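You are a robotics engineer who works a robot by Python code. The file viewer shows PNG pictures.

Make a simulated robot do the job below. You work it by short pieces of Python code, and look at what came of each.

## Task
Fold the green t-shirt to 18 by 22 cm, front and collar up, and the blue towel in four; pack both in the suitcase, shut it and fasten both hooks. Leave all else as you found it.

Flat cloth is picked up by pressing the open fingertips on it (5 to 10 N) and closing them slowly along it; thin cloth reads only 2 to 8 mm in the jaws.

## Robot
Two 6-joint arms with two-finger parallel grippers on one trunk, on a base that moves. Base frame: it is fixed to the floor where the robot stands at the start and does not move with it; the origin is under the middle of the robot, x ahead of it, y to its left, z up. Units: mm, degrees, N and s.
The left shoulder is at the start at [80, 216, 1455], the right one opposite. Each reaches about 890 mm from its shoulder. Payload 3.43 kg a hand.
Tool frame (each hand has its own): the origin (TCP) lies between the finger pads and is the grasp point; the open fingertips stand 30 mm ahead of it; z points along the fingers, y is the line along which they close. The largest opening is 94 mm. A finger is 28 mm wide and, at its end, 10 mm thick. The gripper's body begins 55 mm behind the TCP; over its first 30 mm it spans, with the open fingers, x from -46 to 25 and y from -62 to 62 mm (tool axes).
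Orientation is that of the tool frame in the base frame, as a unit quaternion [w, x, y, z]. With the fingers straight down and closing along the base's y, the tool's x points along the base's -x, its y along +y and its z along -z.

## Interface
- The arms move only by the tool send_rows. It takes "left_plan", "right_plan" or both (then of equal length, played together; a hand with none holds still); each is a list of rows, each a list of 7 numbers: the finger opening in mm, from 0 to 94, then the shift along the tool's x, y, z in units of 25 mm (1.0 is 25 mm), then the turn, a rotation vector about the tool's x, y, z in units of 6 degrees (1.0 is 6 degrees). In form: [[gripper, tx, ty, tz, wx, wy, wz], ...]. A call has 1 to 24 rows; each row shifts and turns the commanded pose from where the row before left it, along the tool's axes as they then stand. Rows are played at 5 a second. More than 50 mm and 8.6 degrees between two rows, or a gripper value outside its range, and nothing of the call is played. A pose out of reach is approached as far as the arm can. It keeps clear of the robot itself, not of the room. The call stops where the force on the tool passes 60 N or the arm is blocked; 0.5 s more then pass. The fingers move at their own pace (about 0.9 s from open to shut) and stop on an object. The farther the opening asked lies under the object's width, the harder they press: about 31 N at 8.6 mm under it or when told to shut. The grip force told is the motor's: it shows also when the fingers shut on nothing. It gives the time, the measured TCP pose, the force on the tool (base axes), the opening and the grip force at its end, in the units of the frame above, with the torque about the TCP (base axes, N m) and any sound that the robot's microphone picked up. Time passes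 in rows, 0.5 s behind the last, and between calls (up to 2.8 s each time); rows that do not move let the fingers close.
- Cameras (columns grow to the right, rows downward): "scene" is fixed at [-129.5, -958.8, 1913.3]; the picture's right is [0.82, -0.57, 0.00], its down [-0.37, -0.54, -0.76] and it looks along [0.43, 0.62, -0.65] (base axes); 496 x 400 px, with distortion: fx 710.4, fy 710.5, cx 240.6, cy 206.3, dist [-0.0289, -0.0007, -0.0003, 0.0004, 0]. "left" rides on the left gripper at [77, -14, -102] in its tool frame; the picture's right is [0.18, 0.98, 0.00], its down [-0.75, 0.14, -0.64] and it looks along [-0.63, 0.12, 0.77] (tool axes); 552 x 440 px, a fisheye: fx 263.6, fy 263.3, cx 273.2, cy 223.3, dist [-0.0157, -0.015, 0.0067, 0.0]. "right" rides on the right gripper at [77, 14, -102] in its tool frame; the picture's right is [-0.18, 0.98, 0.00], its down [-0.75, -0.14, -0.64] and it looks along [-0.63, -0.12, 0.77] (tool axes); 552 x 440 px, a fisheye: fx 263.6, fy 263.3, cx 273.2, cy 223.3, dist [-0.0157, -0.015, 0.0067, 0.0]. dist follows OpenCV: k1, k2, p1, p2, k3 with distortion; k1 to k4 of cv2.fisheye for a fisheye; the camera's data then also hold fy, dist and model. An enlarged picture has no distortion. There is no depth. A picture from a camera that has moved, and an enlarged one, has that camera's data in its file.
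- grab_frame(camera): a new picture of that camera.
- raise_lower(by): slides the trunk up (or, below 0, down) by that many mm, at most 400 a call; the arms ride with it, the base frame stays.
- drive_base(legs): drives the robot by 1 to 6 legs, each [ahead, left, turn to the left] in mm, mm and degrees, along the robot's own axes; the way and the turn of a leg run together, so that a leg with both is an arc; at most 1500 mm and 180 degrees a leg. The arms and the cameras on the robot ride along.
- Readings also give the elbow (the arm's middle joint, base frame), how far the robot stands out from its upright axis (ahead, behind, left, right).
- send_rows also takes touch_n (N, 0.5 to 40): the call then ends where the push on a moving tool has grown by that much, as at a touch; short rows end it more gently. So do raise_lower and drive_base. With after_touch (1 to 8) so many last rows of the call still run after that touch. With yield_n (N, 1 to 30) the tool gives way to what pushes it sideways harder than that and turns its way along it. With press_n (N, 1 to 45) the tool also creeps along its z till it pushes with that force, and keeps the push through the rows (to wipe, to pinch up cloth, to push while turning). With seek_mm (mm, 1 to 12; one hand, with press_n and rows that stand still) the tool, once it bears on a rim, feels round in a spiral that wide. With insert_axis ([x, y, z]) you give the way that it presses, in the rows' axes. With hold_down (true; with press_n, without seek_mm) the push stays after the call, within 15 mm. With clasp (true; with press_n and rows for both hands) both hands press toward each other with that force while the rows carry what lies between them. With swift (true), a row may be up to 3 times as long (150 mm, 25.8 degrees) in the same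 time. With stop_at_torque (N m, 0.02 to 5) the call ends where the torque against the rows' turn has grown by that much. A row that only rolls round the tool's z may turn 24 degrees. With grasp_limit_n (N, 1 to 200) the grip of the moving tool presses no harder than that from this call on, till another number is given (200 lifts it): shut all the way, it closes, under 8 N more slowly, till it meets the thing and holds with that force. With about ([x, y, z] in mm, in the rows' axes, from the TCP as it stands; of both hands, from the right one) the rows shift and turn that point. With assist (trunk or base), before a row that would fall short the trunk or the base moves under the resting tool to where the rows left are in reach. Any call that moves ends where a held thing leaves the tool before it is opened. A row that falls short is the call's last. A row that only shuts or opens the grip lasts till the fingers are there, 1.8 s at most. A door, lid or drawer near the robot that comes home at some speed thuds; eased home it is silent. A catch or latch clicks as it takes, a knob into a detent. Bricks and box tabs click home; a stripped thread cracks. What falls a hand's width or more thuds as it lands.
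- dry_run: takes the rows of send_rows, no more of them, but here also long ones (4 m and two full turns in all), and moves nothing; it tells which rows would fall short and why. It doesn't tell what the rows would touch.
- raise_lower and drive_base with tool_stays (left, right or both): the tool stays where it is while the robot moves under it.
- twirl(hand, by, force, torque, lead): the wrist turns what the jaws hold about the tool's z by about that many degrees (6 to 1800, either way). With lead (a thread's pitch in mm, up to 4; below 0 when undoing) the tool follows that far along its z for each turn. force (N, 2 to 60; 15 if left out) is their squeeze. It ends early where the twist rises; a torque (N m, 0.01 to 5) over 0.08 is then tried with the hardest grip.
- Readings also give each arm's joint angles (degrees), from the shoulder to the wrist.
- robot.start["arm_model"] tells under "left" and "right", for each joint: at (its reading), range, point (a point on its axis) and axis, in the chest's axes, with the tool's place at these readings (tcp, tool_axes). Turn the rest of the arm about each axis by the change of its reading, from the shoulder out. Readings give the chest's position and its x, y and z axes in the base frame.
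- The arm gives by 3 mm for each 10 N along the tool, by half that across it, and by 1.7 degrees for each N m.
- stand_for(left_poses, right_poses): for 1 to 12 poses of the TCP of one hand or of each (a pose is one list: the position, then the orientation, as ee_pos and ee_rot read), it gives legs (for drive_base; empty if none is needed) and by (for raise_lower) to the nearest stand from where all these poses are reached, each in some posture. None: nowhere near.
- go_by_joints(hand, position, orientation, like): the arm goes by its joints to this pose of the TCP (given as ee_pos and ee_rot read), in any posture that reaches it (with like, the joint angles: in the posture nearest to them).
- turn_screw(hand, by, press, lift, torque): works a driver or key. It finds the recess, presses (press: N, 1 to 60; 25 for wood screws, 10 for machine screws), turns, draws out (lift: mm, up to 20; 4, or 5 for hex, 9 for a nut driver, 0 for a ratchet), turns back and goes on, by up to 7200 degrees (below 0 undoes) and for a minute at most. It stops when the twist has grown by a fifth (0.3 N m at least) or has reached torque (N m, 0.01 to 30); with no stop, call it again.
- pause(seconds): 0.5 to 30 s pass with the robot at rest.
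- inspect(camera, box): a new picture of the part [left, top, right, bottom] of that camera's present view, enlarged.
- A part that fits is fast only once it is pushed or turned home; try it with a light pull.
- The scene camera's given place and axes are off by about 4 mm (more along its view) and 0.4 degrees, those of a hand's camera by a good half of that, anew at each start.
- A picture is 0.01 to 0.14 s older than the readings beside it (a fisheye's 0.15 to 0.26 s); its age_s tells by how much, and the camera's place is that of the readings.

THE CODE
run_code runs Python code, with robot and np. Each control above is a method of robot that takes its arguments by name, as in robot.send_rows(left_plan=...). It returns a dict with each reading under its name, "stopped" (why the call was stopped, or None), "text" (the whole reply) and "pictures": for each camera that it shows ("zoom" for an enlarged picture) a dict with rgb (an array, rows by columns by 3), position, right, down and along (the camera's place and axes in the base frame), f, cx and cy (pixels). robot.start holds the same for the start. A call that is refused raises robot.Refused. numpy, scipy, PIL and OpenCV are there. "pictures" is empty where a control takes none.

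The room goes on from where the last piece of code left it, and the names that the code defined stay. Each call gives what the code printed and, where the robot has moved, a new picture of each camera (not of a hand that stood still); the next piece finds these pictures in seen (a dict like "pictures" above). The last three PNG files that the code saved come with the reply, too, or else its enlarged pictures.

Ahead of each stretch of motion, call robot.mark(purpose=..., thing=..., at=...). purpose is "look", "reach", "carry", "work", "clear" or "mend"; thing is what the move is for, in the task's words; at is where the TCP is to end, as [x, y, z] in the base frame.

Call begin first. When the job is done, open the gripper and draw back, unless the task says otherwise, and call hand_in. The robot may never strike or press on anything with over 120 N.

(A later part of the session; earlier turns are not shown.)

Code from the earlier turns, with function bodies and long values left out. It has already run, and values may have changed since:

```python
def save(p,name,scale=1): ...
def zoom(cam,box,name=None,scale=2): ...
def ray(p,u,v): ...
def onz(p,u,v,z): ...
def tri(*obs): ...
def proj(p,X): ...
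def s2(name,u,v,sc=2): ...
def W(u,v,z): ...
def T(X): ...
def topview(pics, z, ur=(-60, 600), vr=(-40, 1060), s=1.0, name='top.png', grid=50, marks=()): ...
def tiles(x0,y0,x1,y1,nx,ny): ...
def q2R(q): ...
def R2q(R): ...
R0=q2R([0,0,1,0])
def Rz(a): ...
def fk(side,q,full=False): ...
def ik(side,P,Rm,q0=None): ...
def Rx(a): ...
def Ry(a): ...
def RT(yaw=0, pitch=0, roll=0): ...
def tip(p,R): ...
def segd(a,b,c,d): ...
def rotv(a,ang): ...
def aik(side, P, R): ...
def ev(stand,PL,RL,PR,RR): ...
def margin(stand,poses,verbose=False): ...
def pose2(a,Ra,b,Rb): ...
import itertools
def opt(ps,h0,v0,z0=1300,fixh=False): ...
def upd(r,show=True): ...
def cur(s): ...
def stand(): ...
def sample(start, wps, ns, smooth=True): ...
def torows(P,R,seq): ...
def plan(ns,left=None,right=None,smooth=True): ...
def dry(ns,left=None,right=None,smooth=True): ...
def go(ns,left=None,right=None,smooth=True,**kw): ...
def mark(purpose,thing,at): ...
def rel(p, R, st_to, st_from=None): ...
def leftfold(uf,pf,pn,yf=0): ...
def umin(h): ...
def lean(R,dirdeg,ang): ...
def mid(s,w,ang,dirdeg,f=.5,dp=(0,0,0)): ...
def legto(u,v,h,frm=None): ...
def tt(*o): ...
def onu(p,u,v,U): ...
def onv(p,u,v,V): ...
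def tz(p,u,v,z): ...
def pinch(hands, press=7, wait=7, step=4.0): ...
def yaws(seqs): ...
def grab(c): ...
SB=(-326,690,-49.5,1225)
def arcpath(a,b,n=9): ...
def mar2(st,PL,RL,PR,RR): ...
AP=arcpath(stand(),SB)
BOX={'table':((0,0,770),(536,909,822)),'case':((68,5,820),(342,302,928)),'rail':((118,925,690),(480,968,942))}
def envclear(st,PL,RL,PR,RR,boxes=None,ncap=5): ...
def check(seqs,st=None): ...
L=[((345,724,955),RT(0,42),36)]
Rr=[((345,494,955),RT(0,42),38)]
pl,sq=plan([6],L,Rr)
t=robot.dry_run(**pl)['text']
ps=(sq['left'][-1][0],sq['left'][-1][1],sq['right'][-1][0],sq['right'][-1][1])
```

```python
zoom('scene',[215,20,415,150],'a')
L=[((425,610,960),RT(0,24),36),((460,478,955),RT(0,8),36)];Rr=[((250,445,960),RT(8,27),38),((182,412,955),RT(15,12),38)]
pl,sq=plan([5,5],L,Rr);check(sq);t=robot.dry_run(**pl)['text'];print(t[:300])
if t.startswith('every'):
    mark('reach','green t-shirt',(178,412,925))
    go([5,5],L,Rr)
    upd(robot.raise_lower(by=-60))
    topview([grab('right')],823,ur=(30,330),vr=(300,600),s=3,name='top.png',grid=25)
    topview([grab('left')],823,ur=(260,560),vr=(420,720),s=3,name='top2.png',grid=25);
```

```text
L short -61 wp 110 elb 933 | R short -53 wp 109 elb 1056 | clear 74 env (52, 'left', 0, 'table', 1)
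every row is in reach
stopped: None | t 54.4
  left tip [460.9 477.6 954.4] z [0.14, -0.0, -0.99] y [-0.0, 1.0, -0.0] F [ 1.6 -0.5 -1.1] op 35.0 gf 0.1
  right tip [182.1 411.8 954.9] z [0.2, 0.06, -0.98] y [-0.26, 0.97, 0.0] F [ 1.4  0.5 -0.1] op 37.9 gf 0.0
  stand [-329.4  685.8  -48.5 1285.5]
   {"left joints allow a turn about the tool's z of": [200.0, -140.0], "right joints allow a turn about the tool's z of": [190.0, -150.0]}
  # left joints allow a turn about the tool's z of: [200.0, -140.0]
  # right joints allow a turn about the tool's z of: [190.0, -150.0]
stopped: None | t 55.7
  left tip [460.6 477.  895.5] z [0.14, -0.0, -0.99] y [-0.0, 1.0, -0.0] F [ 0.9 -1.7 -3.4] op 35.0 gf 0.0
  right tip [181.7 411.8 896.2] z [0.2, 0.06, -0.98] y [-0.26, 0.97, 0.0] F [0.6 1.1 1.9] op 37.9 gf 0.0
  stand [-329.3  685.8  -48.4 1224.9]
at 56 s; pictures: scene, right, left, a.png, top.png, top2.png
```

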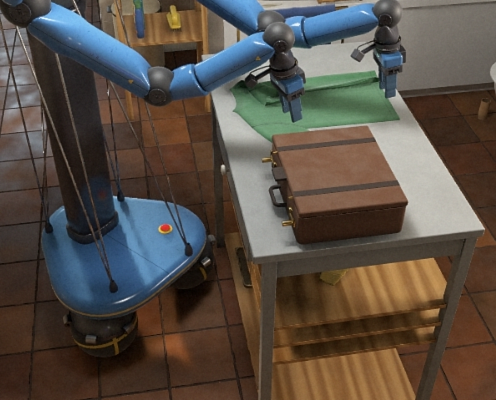

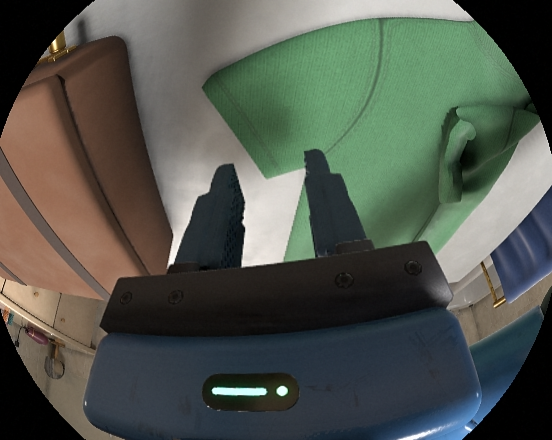

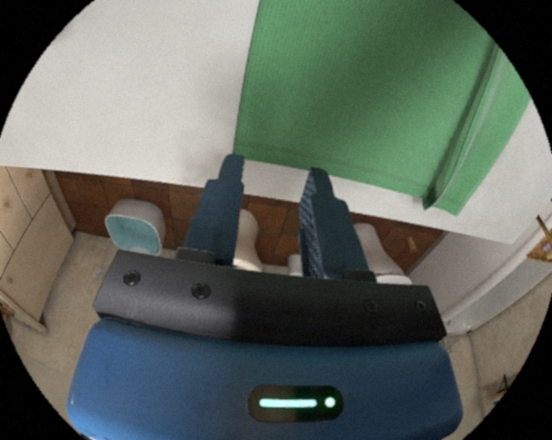

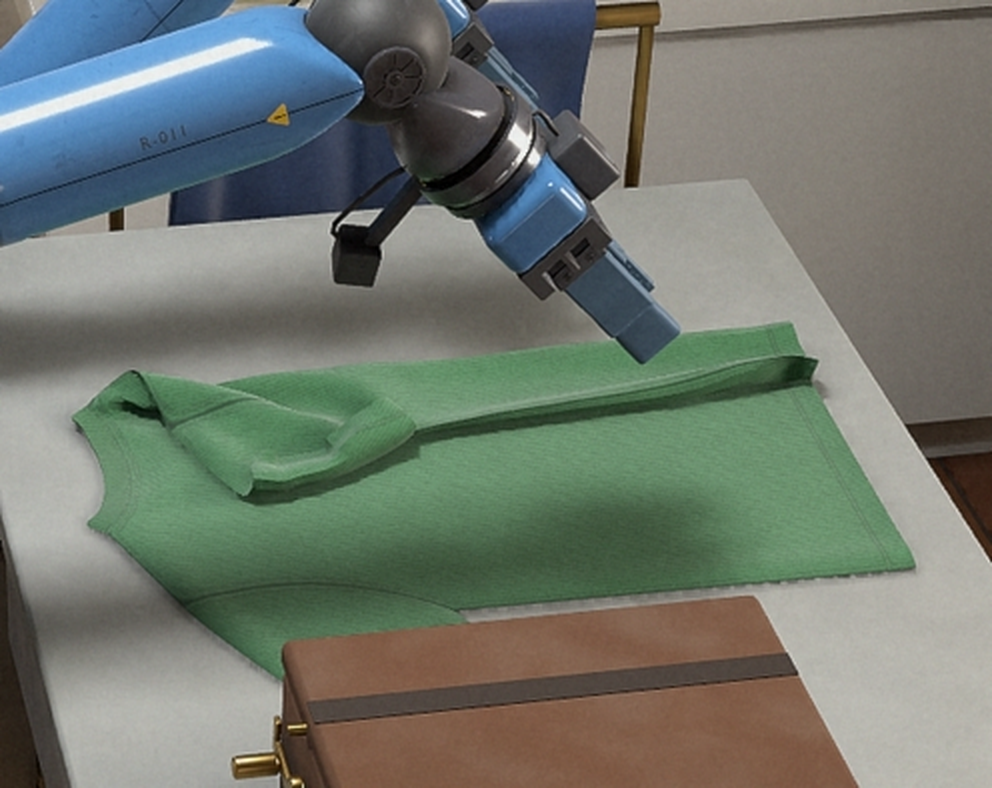

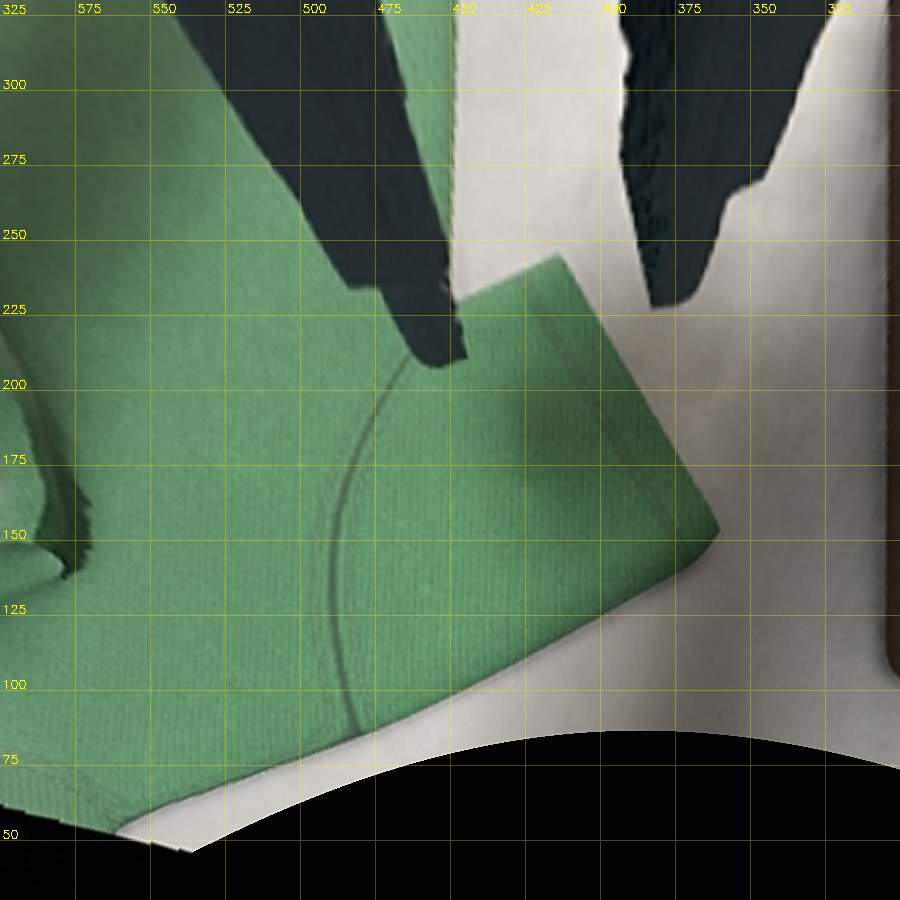

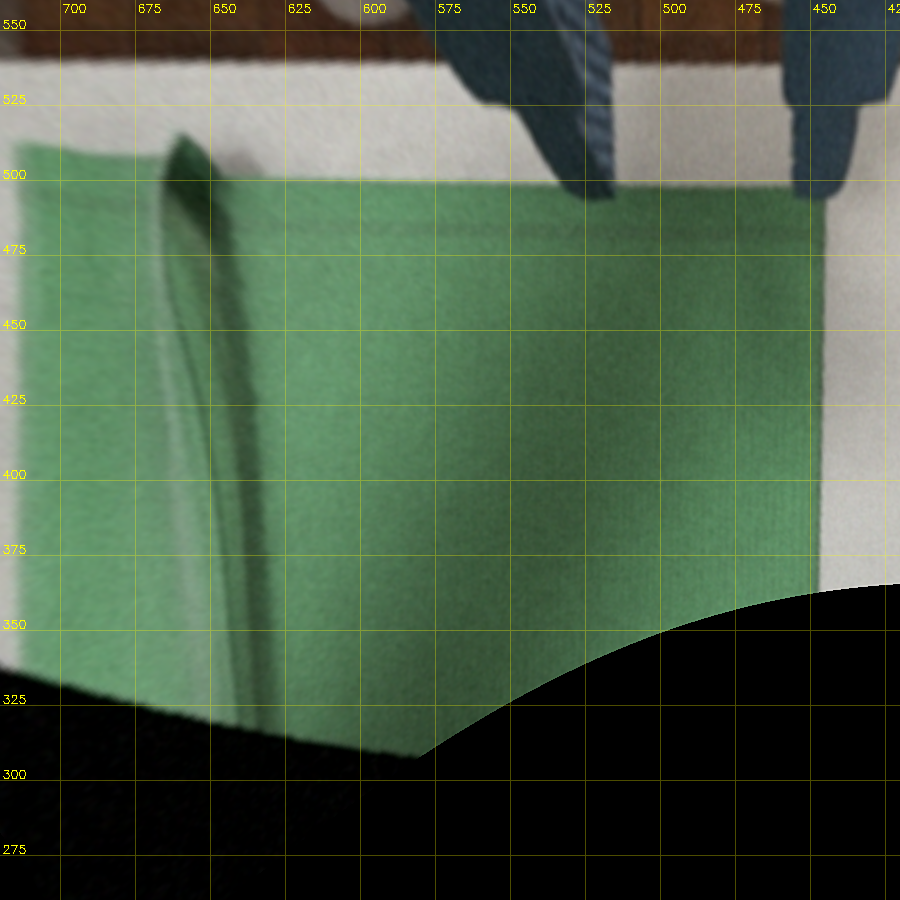

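```python
L=[((472,468,845),RT(0,4),33),((472,468,830),RT(0,4),32)]
Rr=[((176.5,401.5,845),RT(20,2),36),((176.5,401.5,829),RT(20,0),36)]
pl,sq=plan([4,2],L,Rr);check(sq);t=robot.dry_run(**pl)['text'];print(t[:300])
if t.startswith('every'):
    mark('reach','green t-shirt',(176,402,858))
    go([4,2],L,Rr)
    mark('work','green t-shirt',(171,416,852))
    pinch({'left':1,'right':1},wait=6)
```

```text
L short -19 wp 104 elb 1041 | R short -44 wp 108 elb 1001 | clear 91 env (26, 'right', 3, 'case', 6)
every row is in reach
stopped: None | t 57.5
  left tip [472.2 468.1 829.4] z [0.07, 0.0, -1.0] y [0.01, 1.0, 0.0] F [ 0.5  0.3 -2.1] op 31.9 gf 0.1
  right tip [176.6 401.3 827.9] z [0.0, -0.0, -1.0] y [-0.34, 0.94, -0.0] F [0.5 1.9 2.3] op 37.9 gf 0.1
  stand [-329.4  685.8  -48.4 1224.9]
   {"left joints allow a turn about the tool's z of": [200.0, -140.0], "right joints allow a turn about the tool's z of": [200.0, -140.0]}
  # left joints allow a turn about the tool's z of: [200.0, -140.0]
  # right joints allow a turn about the tool's z of: [200.0, -140.0]
stopped: None | t 61.8
  left tip [472.5 480.9 822.9] z [0.08, 0.0, -1.0] y [0.01, 1.0, 0.0] F [ 1.4 -3.7  5.6] op 4.3 gf 25.2
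  right tip [171.1 415.3 822.8] z [0.0, -0.0, -1.0] y [-0.34, 0.94, -0.0] F [-0.5 -3.6  9. ] op 4.1 gf 7.3
  stand [-329.3  685.8  -48.4 1224.9]
   {'left_mean force': [-0.72, -4.16, 7.68], 'right_mean force': [-0.87, -3.49, 7.29], "left joints allow a turn about the tool's z of": [190.0, -140.0], "right joints allow a turn about the tool's z of": [190.0, -140.0]}
  # left_mean force: [-0.72, -4.16, 7.68]
  # right_mean force: [-0.87, -3.49, 7.29]
  # left joints allow a turn about the tool's z of: [190.0, -140.0]
  # right joints allow a turn about the tool's z of: [190.0, -140.0]
at 62 s; pictures: scene, right, left
```

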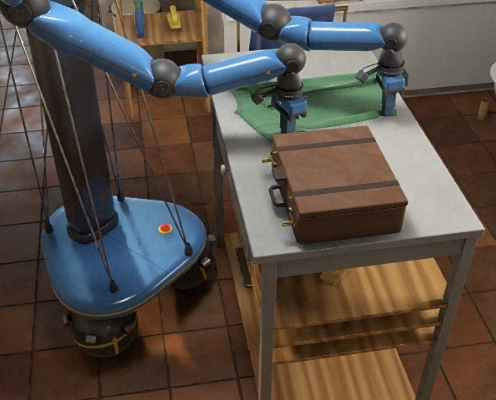

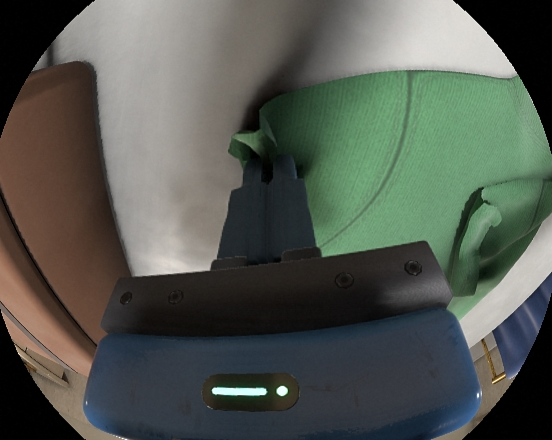

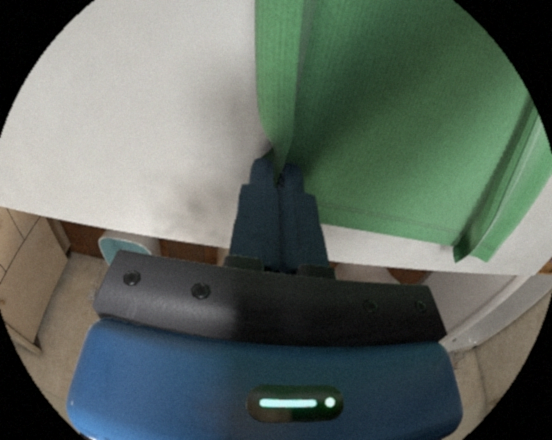

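```python
Rr=[((171,430,866),RT(18,7,-2),0),((171,470,905),RT(13,16,-4),0),((171,505,917),RT(9,20,-5),0),((171,535,915),RT(6,21,-3),0),((171,568,892),RT(0,18,6),0),((171,592,856),RT(-8,12,14),0)]
L=[((472,490,845),RT(0,5,-6),0),((472,512,861),RT(0,8,-16),0),((472,536,861),RT(0,9,-26),0),((472,554,851),RT(0,9,-36),0),((472,564,843),RT(0,8,-41),0),((472,566,841),RT(0,8,-42),0)]
ns=[4,4,3,3,3,3]
pl,sq=plan(ns,L,Rr);check(sq);t=robot.dry_run(**pl)['text'];print(t[:300])
if t.startswith('every'):
    mark('work','green t-shirt',(168,585,884))
    go(ns,L,Rr)
    zoom('scene',[215,20,415,150],'a')
    topview([grab('right')],828,ur=(0,330),vr=(420,750),s=3,name='top.png',grid=25)
    topview([grab('left')],828,ur=(230,560),vr=(420,750),s=3,name='top2.png',grid=25);
```

```text
L short -29 wp 100 elb 953 | R short -59 wp 110 elb 966 | clear 46 env (34, 'left', 3, 'table', 19)
every row is in reach
stopped: None | t 66.4
  left tip [472.  567.6 835.6] z [0.13, -0.66, -0.74] y [-0.01, 0.74, -0.67] F [ 2.5 -1.4 -0.3] op 4.1 gf 24.7
  right tip [170.7 592.6 853.1] z [0.2, 0.21, -0.96] y [0.14, 0.96, 0.25] F [0.7 0.1 2.1] op 3.8 gf 7.0
  stand [-329.4  685.8  -48.4 1224.9]
   {"left joints allow a turn about the tool's z of": [180.0, -150.0], "right joints allow a turn about the tool's z of": [150.0, -190.0]}
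  # left joints allow a turn about the tool's z of: [180.0, -150.0]
  # right joints allow a turn about the tool's z of: [150.0, -190.0]
at 66 s; pictures: scene, right, left, a.png, top.png, top2.png
```

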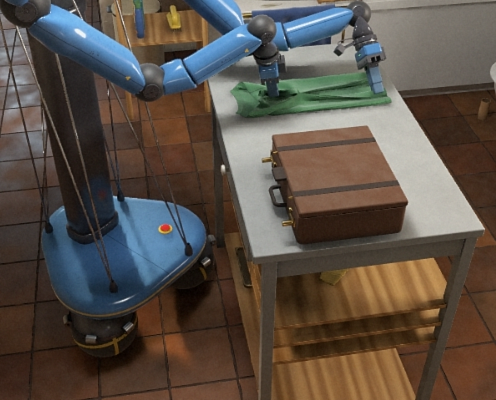

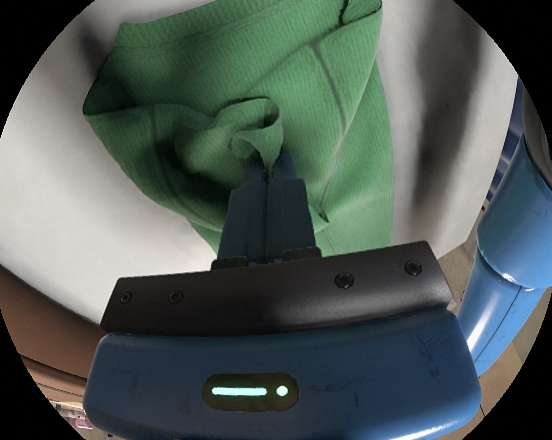

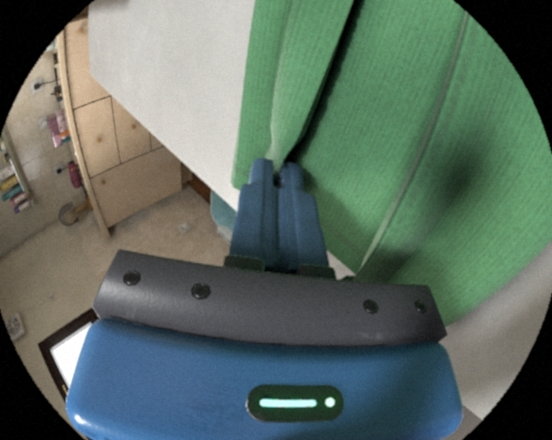

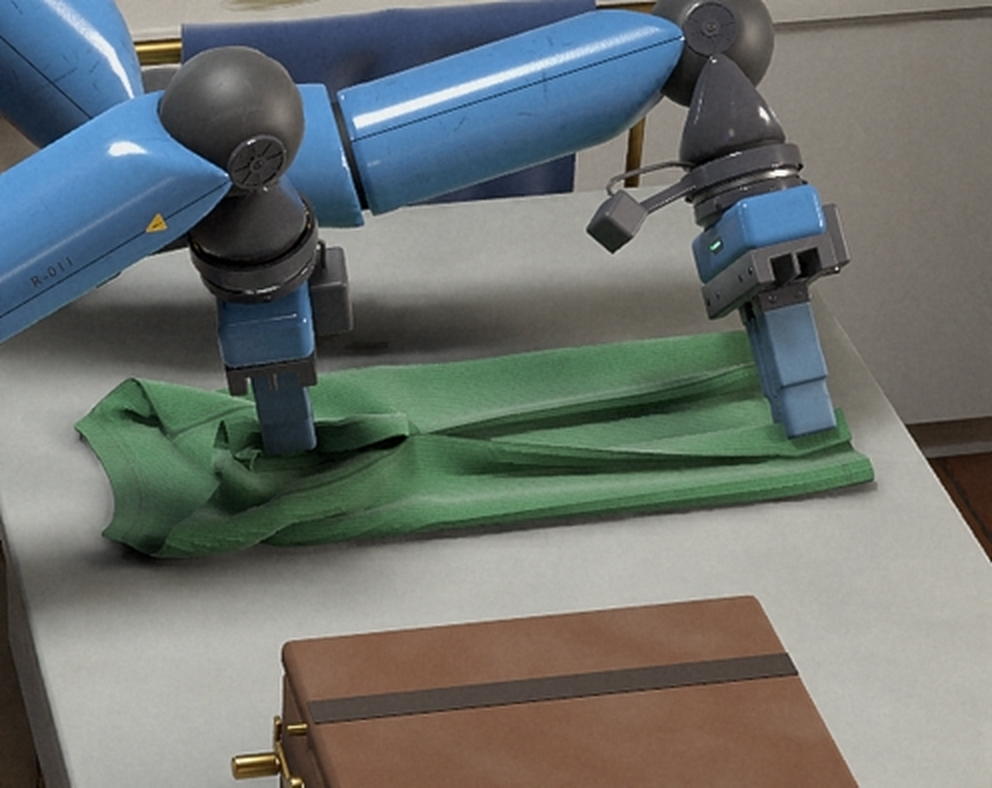

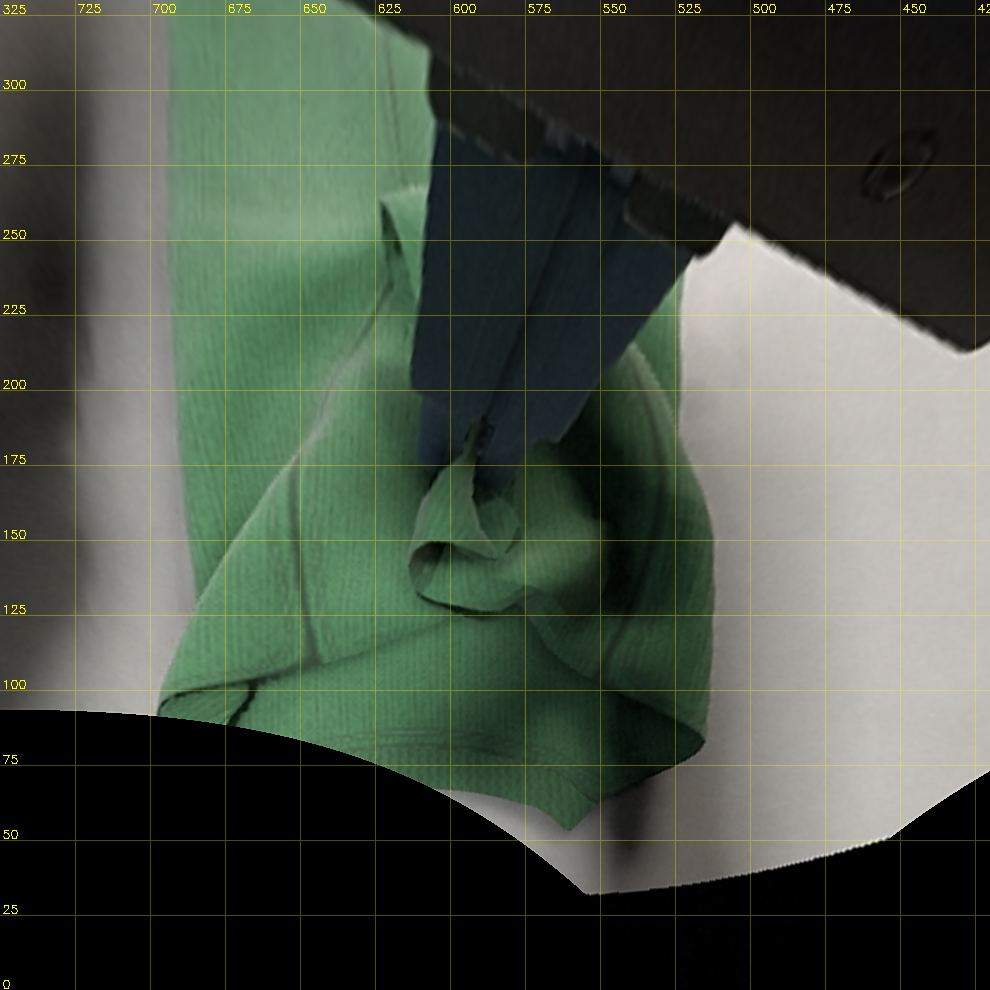

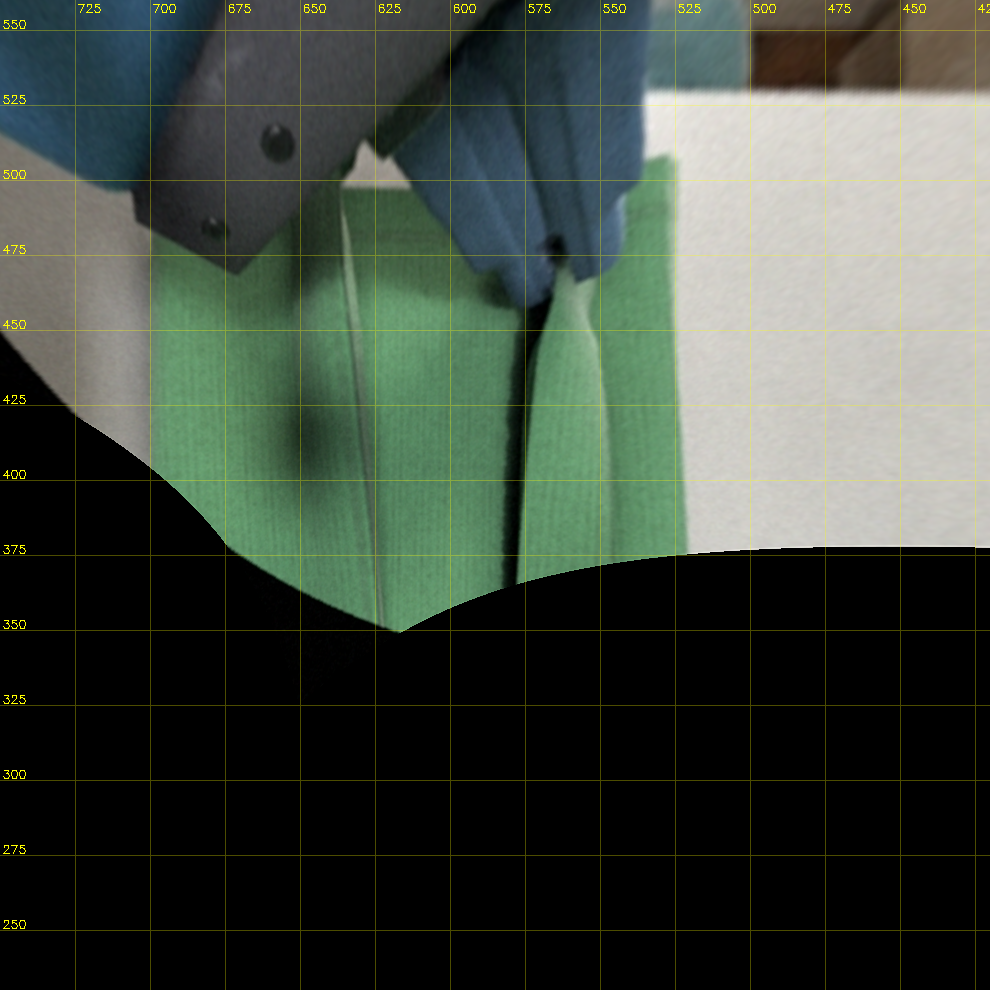

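```python
SC=(-245,612,0)
AP=arcpath(stand(),SC);print(np.round(AP))
def RP(yaw,lean_u,lean_v=0):
    # yaw about the vertical first, then lean the fingers towards +u (lean_u) and +v (lean_v)
    return Rx(lean_v)@Ry(-lean_u)@Rz(yaw)@R0
out=[]
for ul,pl_,ur,pr in itertools.product((440,470),(15,25,35),(280,320,360),(25,35,45)):
    ps=(tip((ul,690,905),RP(-45,pl_)),RP(-45,pl_),tip((ur,505,905),RP(45,pr)),RP(45,pr))
    m=min(mar2(a+(1225,),*ps) for a in AP[::2]);e=min(envclear(a+(1225,),*ps) for a in AP[::2])
    out.append((min(m,e[0]),round(m),e,ul,pl_,ur,pr))
for o in sorted(out,reverse=True)[:6]: print(o)
for z in (1225,1200,1170,1150):
    ps=(tip((473,682,825),RP(-90,0)),RP(-90,0),tip((473,543,825),RP(90,0)),RP(90,0))
    print(z);margin(SC+(z,),[ps],True)
```

```text
[[-329.  686.  -48.]
 [-323.  673.  -42.]
 [-315.  661.  -36.]
 [-305.  650.  -30.]
 [-295.  640.  -24.]
 [-284.  631.  -18.]
 [-272.  623.  -12.]
 [-259.  617.   -6.]
 [-245.  612.    0.]]
(np.float64(27.718062635860463), 28, (34, 'right', 0, 'table'), 470, 25, 320, 45)
(np.float64(26.480585389185705), 26, (56, 'left', 0, 'table'), 470, 25, 280, 45)
(np.float64(23.986364180778764), 24, (27, 'right', 0, 'table'), 470, 25, 280, 35)
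(np.float64(15.459587517003001), 15, (41, 'left', 0, 'table'), 440, 25, 280, 45)
(np.float64(15.459587517003001), 15, (34, 'right', 0, 'table'), 440, 25, 320, 45)
(np.float64(15.459587517003001), 15, (27, 'right', 0, 'table'), 440, 25, 280, 35)
1225
{'left': (-9, 92, array([ 162.,  753., 1084.])), 'right': (-9, 92, array([ 162.,  472., 1084.]))} 43
1200
{'left': (-15, 97, array([ 161.,  753., 1057.])), 'right': (-14, 97, array([ 161.,  471., 1057.]))} 43
1170
{'left': (-20, 102, array([ 163.,  753., 1030.])), 'right': (-20, 102, array([ 163.,  472., 1030.]))} 43
1150
{'left': (-23, 105, array([ 164.,  752., 1015.])), 'right': (-23, 105, array([ 164.,  472., 1015.]))} 43
at 66 s; pictures: none, as the robot has not moved
```

```python
Pl,Rl=cur('left');Pr,Rr_=cur('right')
L=[((472,567,837),Rl,4),((472,563,842),Rl,18),((472,585,843),Rl,18),((472,612,850),Rl,20),((471,650,882),RP(-15,15,-28),28),((470,690,905),RP(-45,25),34)]
Rr=[((171,604,852),RT(-10,12,12),0),((171,605,854),RT(-10,12,12),22),((172,606,866),RT(-10,13,12),32),((185,585,895),RT(-4,20,9),34),((245,535,908),RP(18,33,4),34),((320,505,905),RP(45,45),34)]
ns=[2,2,2,2,4,4]
pl,sq=plan(ns,L,Rr);check(sq);t=robot.dry_run(**pl)['text'];print(t[:300])
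if t.startswith('every'):
    mark('clear','green t-shirt',(457,690,932))
    go(ns,L,Rr)
    zoom('scene',[215,20,415,150],'a')
```

```text
Traceback (most recent call last):
  File "code38", line 6, in <module>
    pl,sq=plan(ns,L,Rr);check(sq);t=robot.dry_run(**pl)['text'];print(t[:300])
          ~~~~^^^^^^^^^
  File "code13", line 44, in plan
    P,R=cur(s);seqs[s]=sample((P+30*R[:,2],R,OP[s]),w,ns,smooth);out[s+'_plan']=torows(P,R,seqs[s])
                                                                                ~~~~~~^^^^^^^^^^^^^
  File "code13", line 37, in torows
    assert np.linalg.norm(d)<49.9 and np.linalg.norm(w)<8.55,(len(rows),np.linalg.norm(d),np.linalg.norm(w))
           ^^^^^^^^^^^^^^^^^^^^^^^^^^^^^^^^^^^^^^^^^^^^^^^^^
AssertionError: (12, np.float64(10.159318065011377), np.float64(12.090780089647275))
at 66 s; pictures: none, as the robot has not moved
```

```python
L[0]=((472,567,837),Rl,0)
ns=[2,2,2,2,5,6]
pl,sq=plan(ns,L,Rr);check(sq);t=robot.dry_run(**pl)['text'];print(t[:300])
if t.startswith('every'):
    mark('clear','green t-shirt',(457,690,932))
    go(ns,L,Rr)
    zoom('scene',[215,20,415,150],'a')
```

```text
L short -87 wp 107 elb 940 | R short -72 wp 104 elb 971 | clear 27 env (29, 'left', 3, 'table', 1)
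every row is in reach
stopped: None | t 70.8
  left tip [470.2 689.8 905.3] z [0.42, 0.0, -0.91] y [0.64, 0.71, 0.3] F [ 0.5 -0.8 -1.1] op 35.0 gf 0.0
  right tip [320.4 505.6 905.9] z [0.71, -0.0, -0.71] y [-0.5, 0.7, -0.5] F [ 1.5 -0.3  1.5] op 32.4 gf 0.1
  stand [-329.4  685.8  -48.4 1224.9]
   {"left joints allow a turn about the tool's z of": [130.0, -210.0], "right joints allow a turn about the tool's z of": [210.0, -130.0]}
  # left joints allow a turn about the tool's z of: [130.0, -210.0]
  # right joints allow a turn about the tool's z of: [210.0, -130.0]
at 71 s; pictures: scene, right, left, a.png
```

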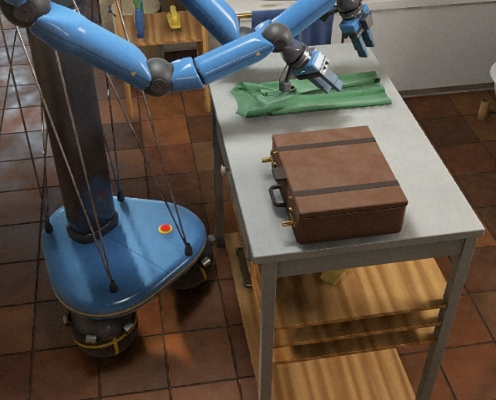

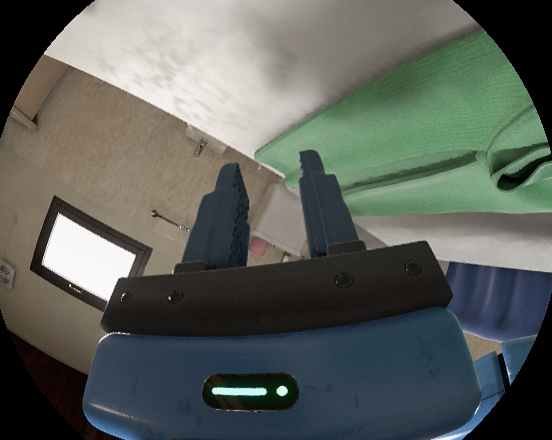

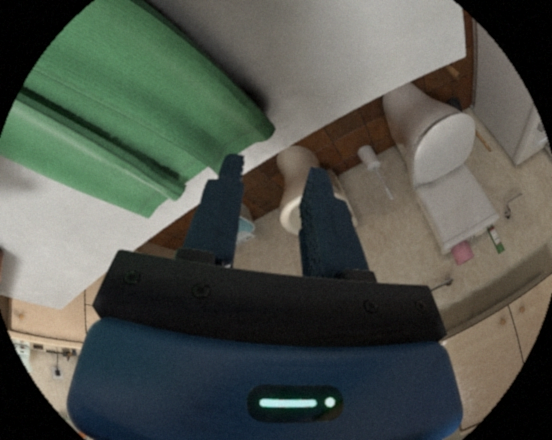

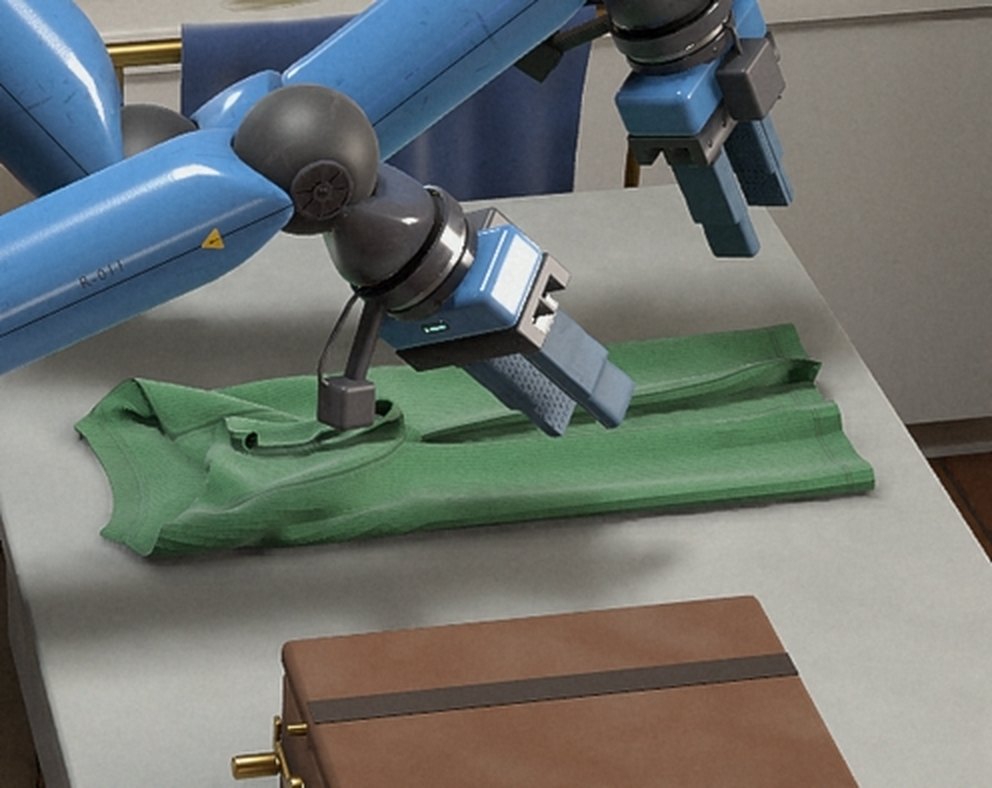

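```python
mark('reach','green t-shirt',(470,682,925))
upd(robot.drive_base(legs=[legto(-248,612,0)],tool_stays='both'))
L=[((462,686,895),RP(-70,14),34),((462,682,885),RP(-90,6),34)];Rr=[((415,520,905),RP(70,26),34),((462,543,885),RP(90,6),34)]
ns=[5,5]
pl,sq=plan(ns,L,Rr);check(sq);t=robot.dry_run(**pl)['text'];print(t[:300])
if t.startswith('every') and abs(stand()[2])<3:
    go(ns,L,Rr)
    zoom('scene',[215,20,415,150],'a')
    topview([grab('right')],832,ur=(260,560),vr=(460,760),s=3,name='top.png',grid=25)
    topview([grab('left')],832,ur=(260,560),vr=(460,760),s=3,name='top2.png',grid=25);
```

```text
stopped: None | t 78.0
  left tip [469.6 684.  905.5] z [0.43, 0.0, -0.9] y [0.64, 0.7, 0.3] F [ 0.8  1.1 -2.1] op 35.0 gf 0.1
  right tip [318.8 500.8 905.6] z [0.71, -0.0, -0.7] y [-0.5, 0.71, -0.5] F [1.1 3.8 0.2] op 32.4 gf 0.0
  stand [-247.3  615.6   -0.6 1224.9]
L short -54 wp 106 elb 982 | R short -51 wp 106 elb 882 | clear 43 env (14, 'right', 0, 'table', 2)
every row is in reach
stopped: None | t 80.6
  left tip [461.5 682.5 884.5] z [0.1, -0.0, -0.99] y [0.99, -0.0, 0.1] F [ 0.3  0.5 -0.7] op 35.0 gf 0.0
  right tip [461.6 543.  885.3] z [0.1, -0.0, -0.99] y [-0.99, -0.0, -0.1] F [-0.  -0.1 -0.2] op 32.4 gf 0.1
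  stand [-247.4  615.6   -0.6 1224.9]
   {"left joints allow a turn about the tool's z of": [90.0, -240.0], "right joints allow a turn about the tool's z of": [250.0, -90.0]}
  # left joints allow a turn about the tool's z of: [90.0, -240.0]
  # right joints allow a turn about the tool's z of: [250.0, -90.0]
at 81 s; pictures: scene, right, left, a.png, top.png, top2.png
```

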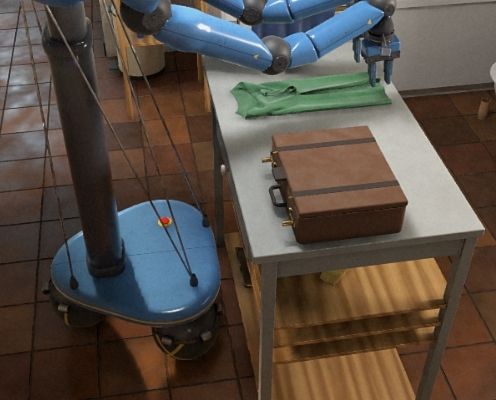

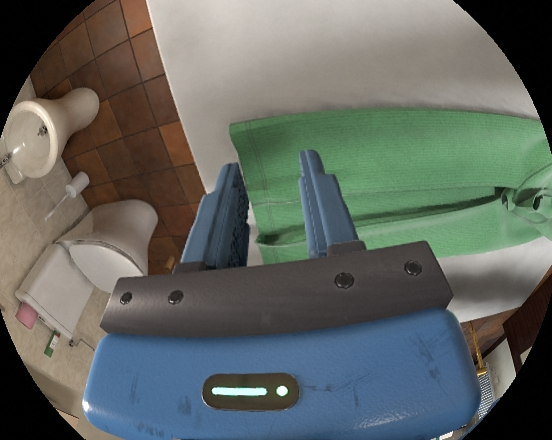

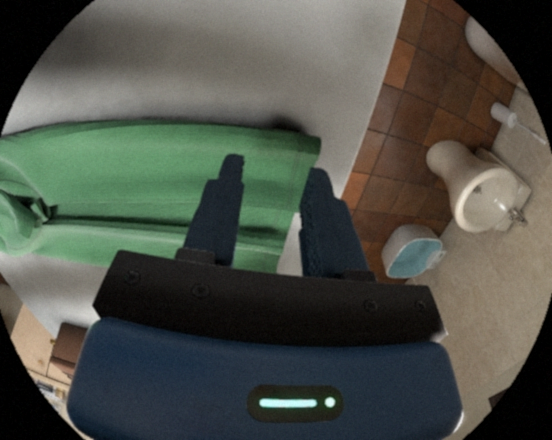

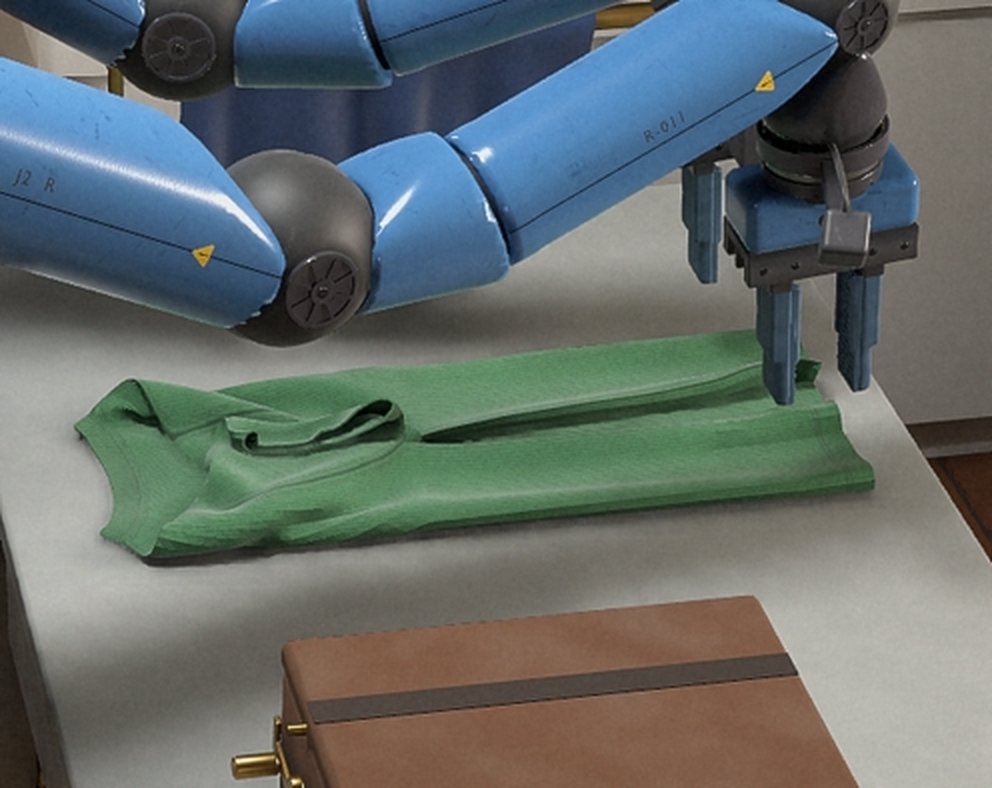

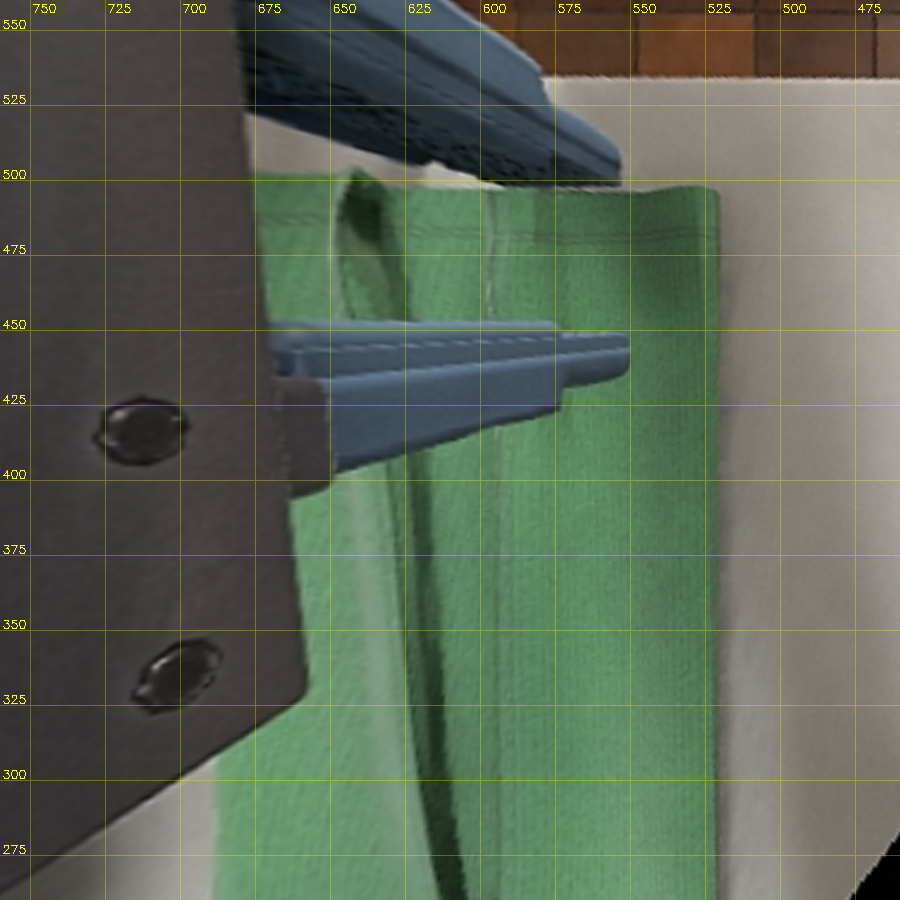

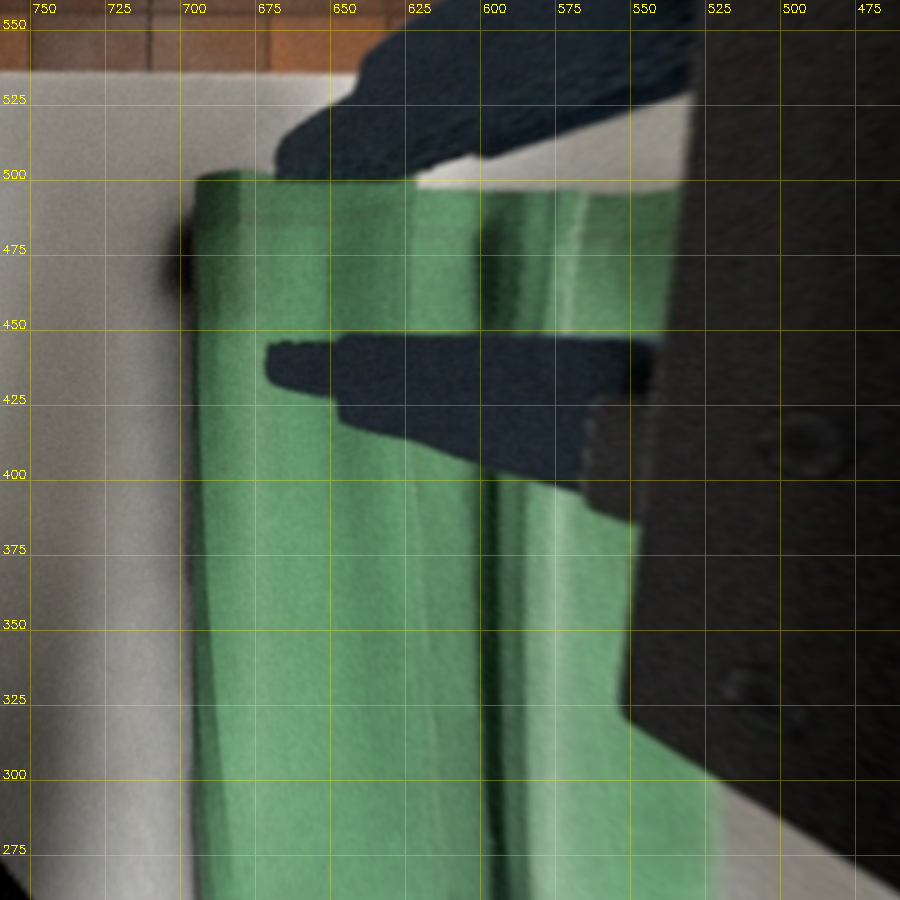

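```python
L=[((468,676,852),RP(-90,1),40),((468,676,832),RP(-90,0),40)];Rr=[((467,541,852),RP(90,1),40),((467,541,832),RP(90,0),40)]
ns=[2,2]
pl,sq=plan(ns,L,Rr);check(sq);t=robot.dry_run(**pl)['text'];print(t[:300])
if t.startswith('every'):
    mark('reach','green t-shirt',(468,676,860))
    go(ns,L,Rr)
    mark('work','green t-shirt',(451,676,855))
    pinch({'left':-1,'right':1},press=8,wait=6)
    zoom('scene',[330,50,410,115],'a');zoom('left',[190,90,370,260],'b');zoom('right',[190,90,370,260],'c');
```

```text
L short -13 wp 102 elb 1051 | R short -13 wp 102 elb 1053 | clear 39 env (77, 'left', 2, 'table', 4)
every row is in reach
stopped: None | t 82.0
  left tip [468.8 676.  832.6] z [0.0, 0.0, -1.0] y [1.0, 0.0, 0.0] F [-0.5 -0.3 -1.9] op 40.1 gf 0.0
  right tip [467.2 541.3 831.2] z [0.0, 0.0, -1.0] y [-1.0, 0.0, -0.0] F [-0.9 -0.1  2.2] op 40.3 gf 0.1
  stand [-247.4  615.6   -0.6 1224.9]
   {"left joints allow a turn about the tool's z of": [90.0, -240.0], "right joints allow a turn about the tool's z of": [250.0, -90.0]}
  # left joints allow a turn about the tool's z of: [90.0, -240.0]
  # right joints allow a turn about the tool's z of: [250.0, -90.0]
stopped: None | t 86.6
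  left tip [452.7 675.5 824.2] z [0.01, -0.0, -1.0] y [1.0, 0.01, 0.01] F [3.5 1.3 8. ] op 5.0 gf 6.3
  right tip [450.5 541.4 825.4] z [0.01, 0.01, -1.0] y [-1.0, 0.0, -0.01] F [1.9 1.2 9.6] op 6.5 gf 11.0
  stand [-247.4  615.6   -0.6 1225. ]
   {'left_mean force': [4.15, -0.7, 7.23], 'right_mean force': [2.87, 1.18, 7.9], "left joints allow a turn about the tool's z of": [90.0, -240.0], "right joints allow a turn about the tool's z of": [250.0, -90.0]}
  # left_mean force: [4.15, -0.7, 7.23]
  # right_mean force: [2.87, 1.18, 7.9]
  # left joints allow a turn about the tool's z of: [90.0, -240.0]
  # right joints allow a turn about the tool's z of: [250.0, -90.0]
at 87 s; pictures: scene, right, left, a.png, b.png, c.png
```

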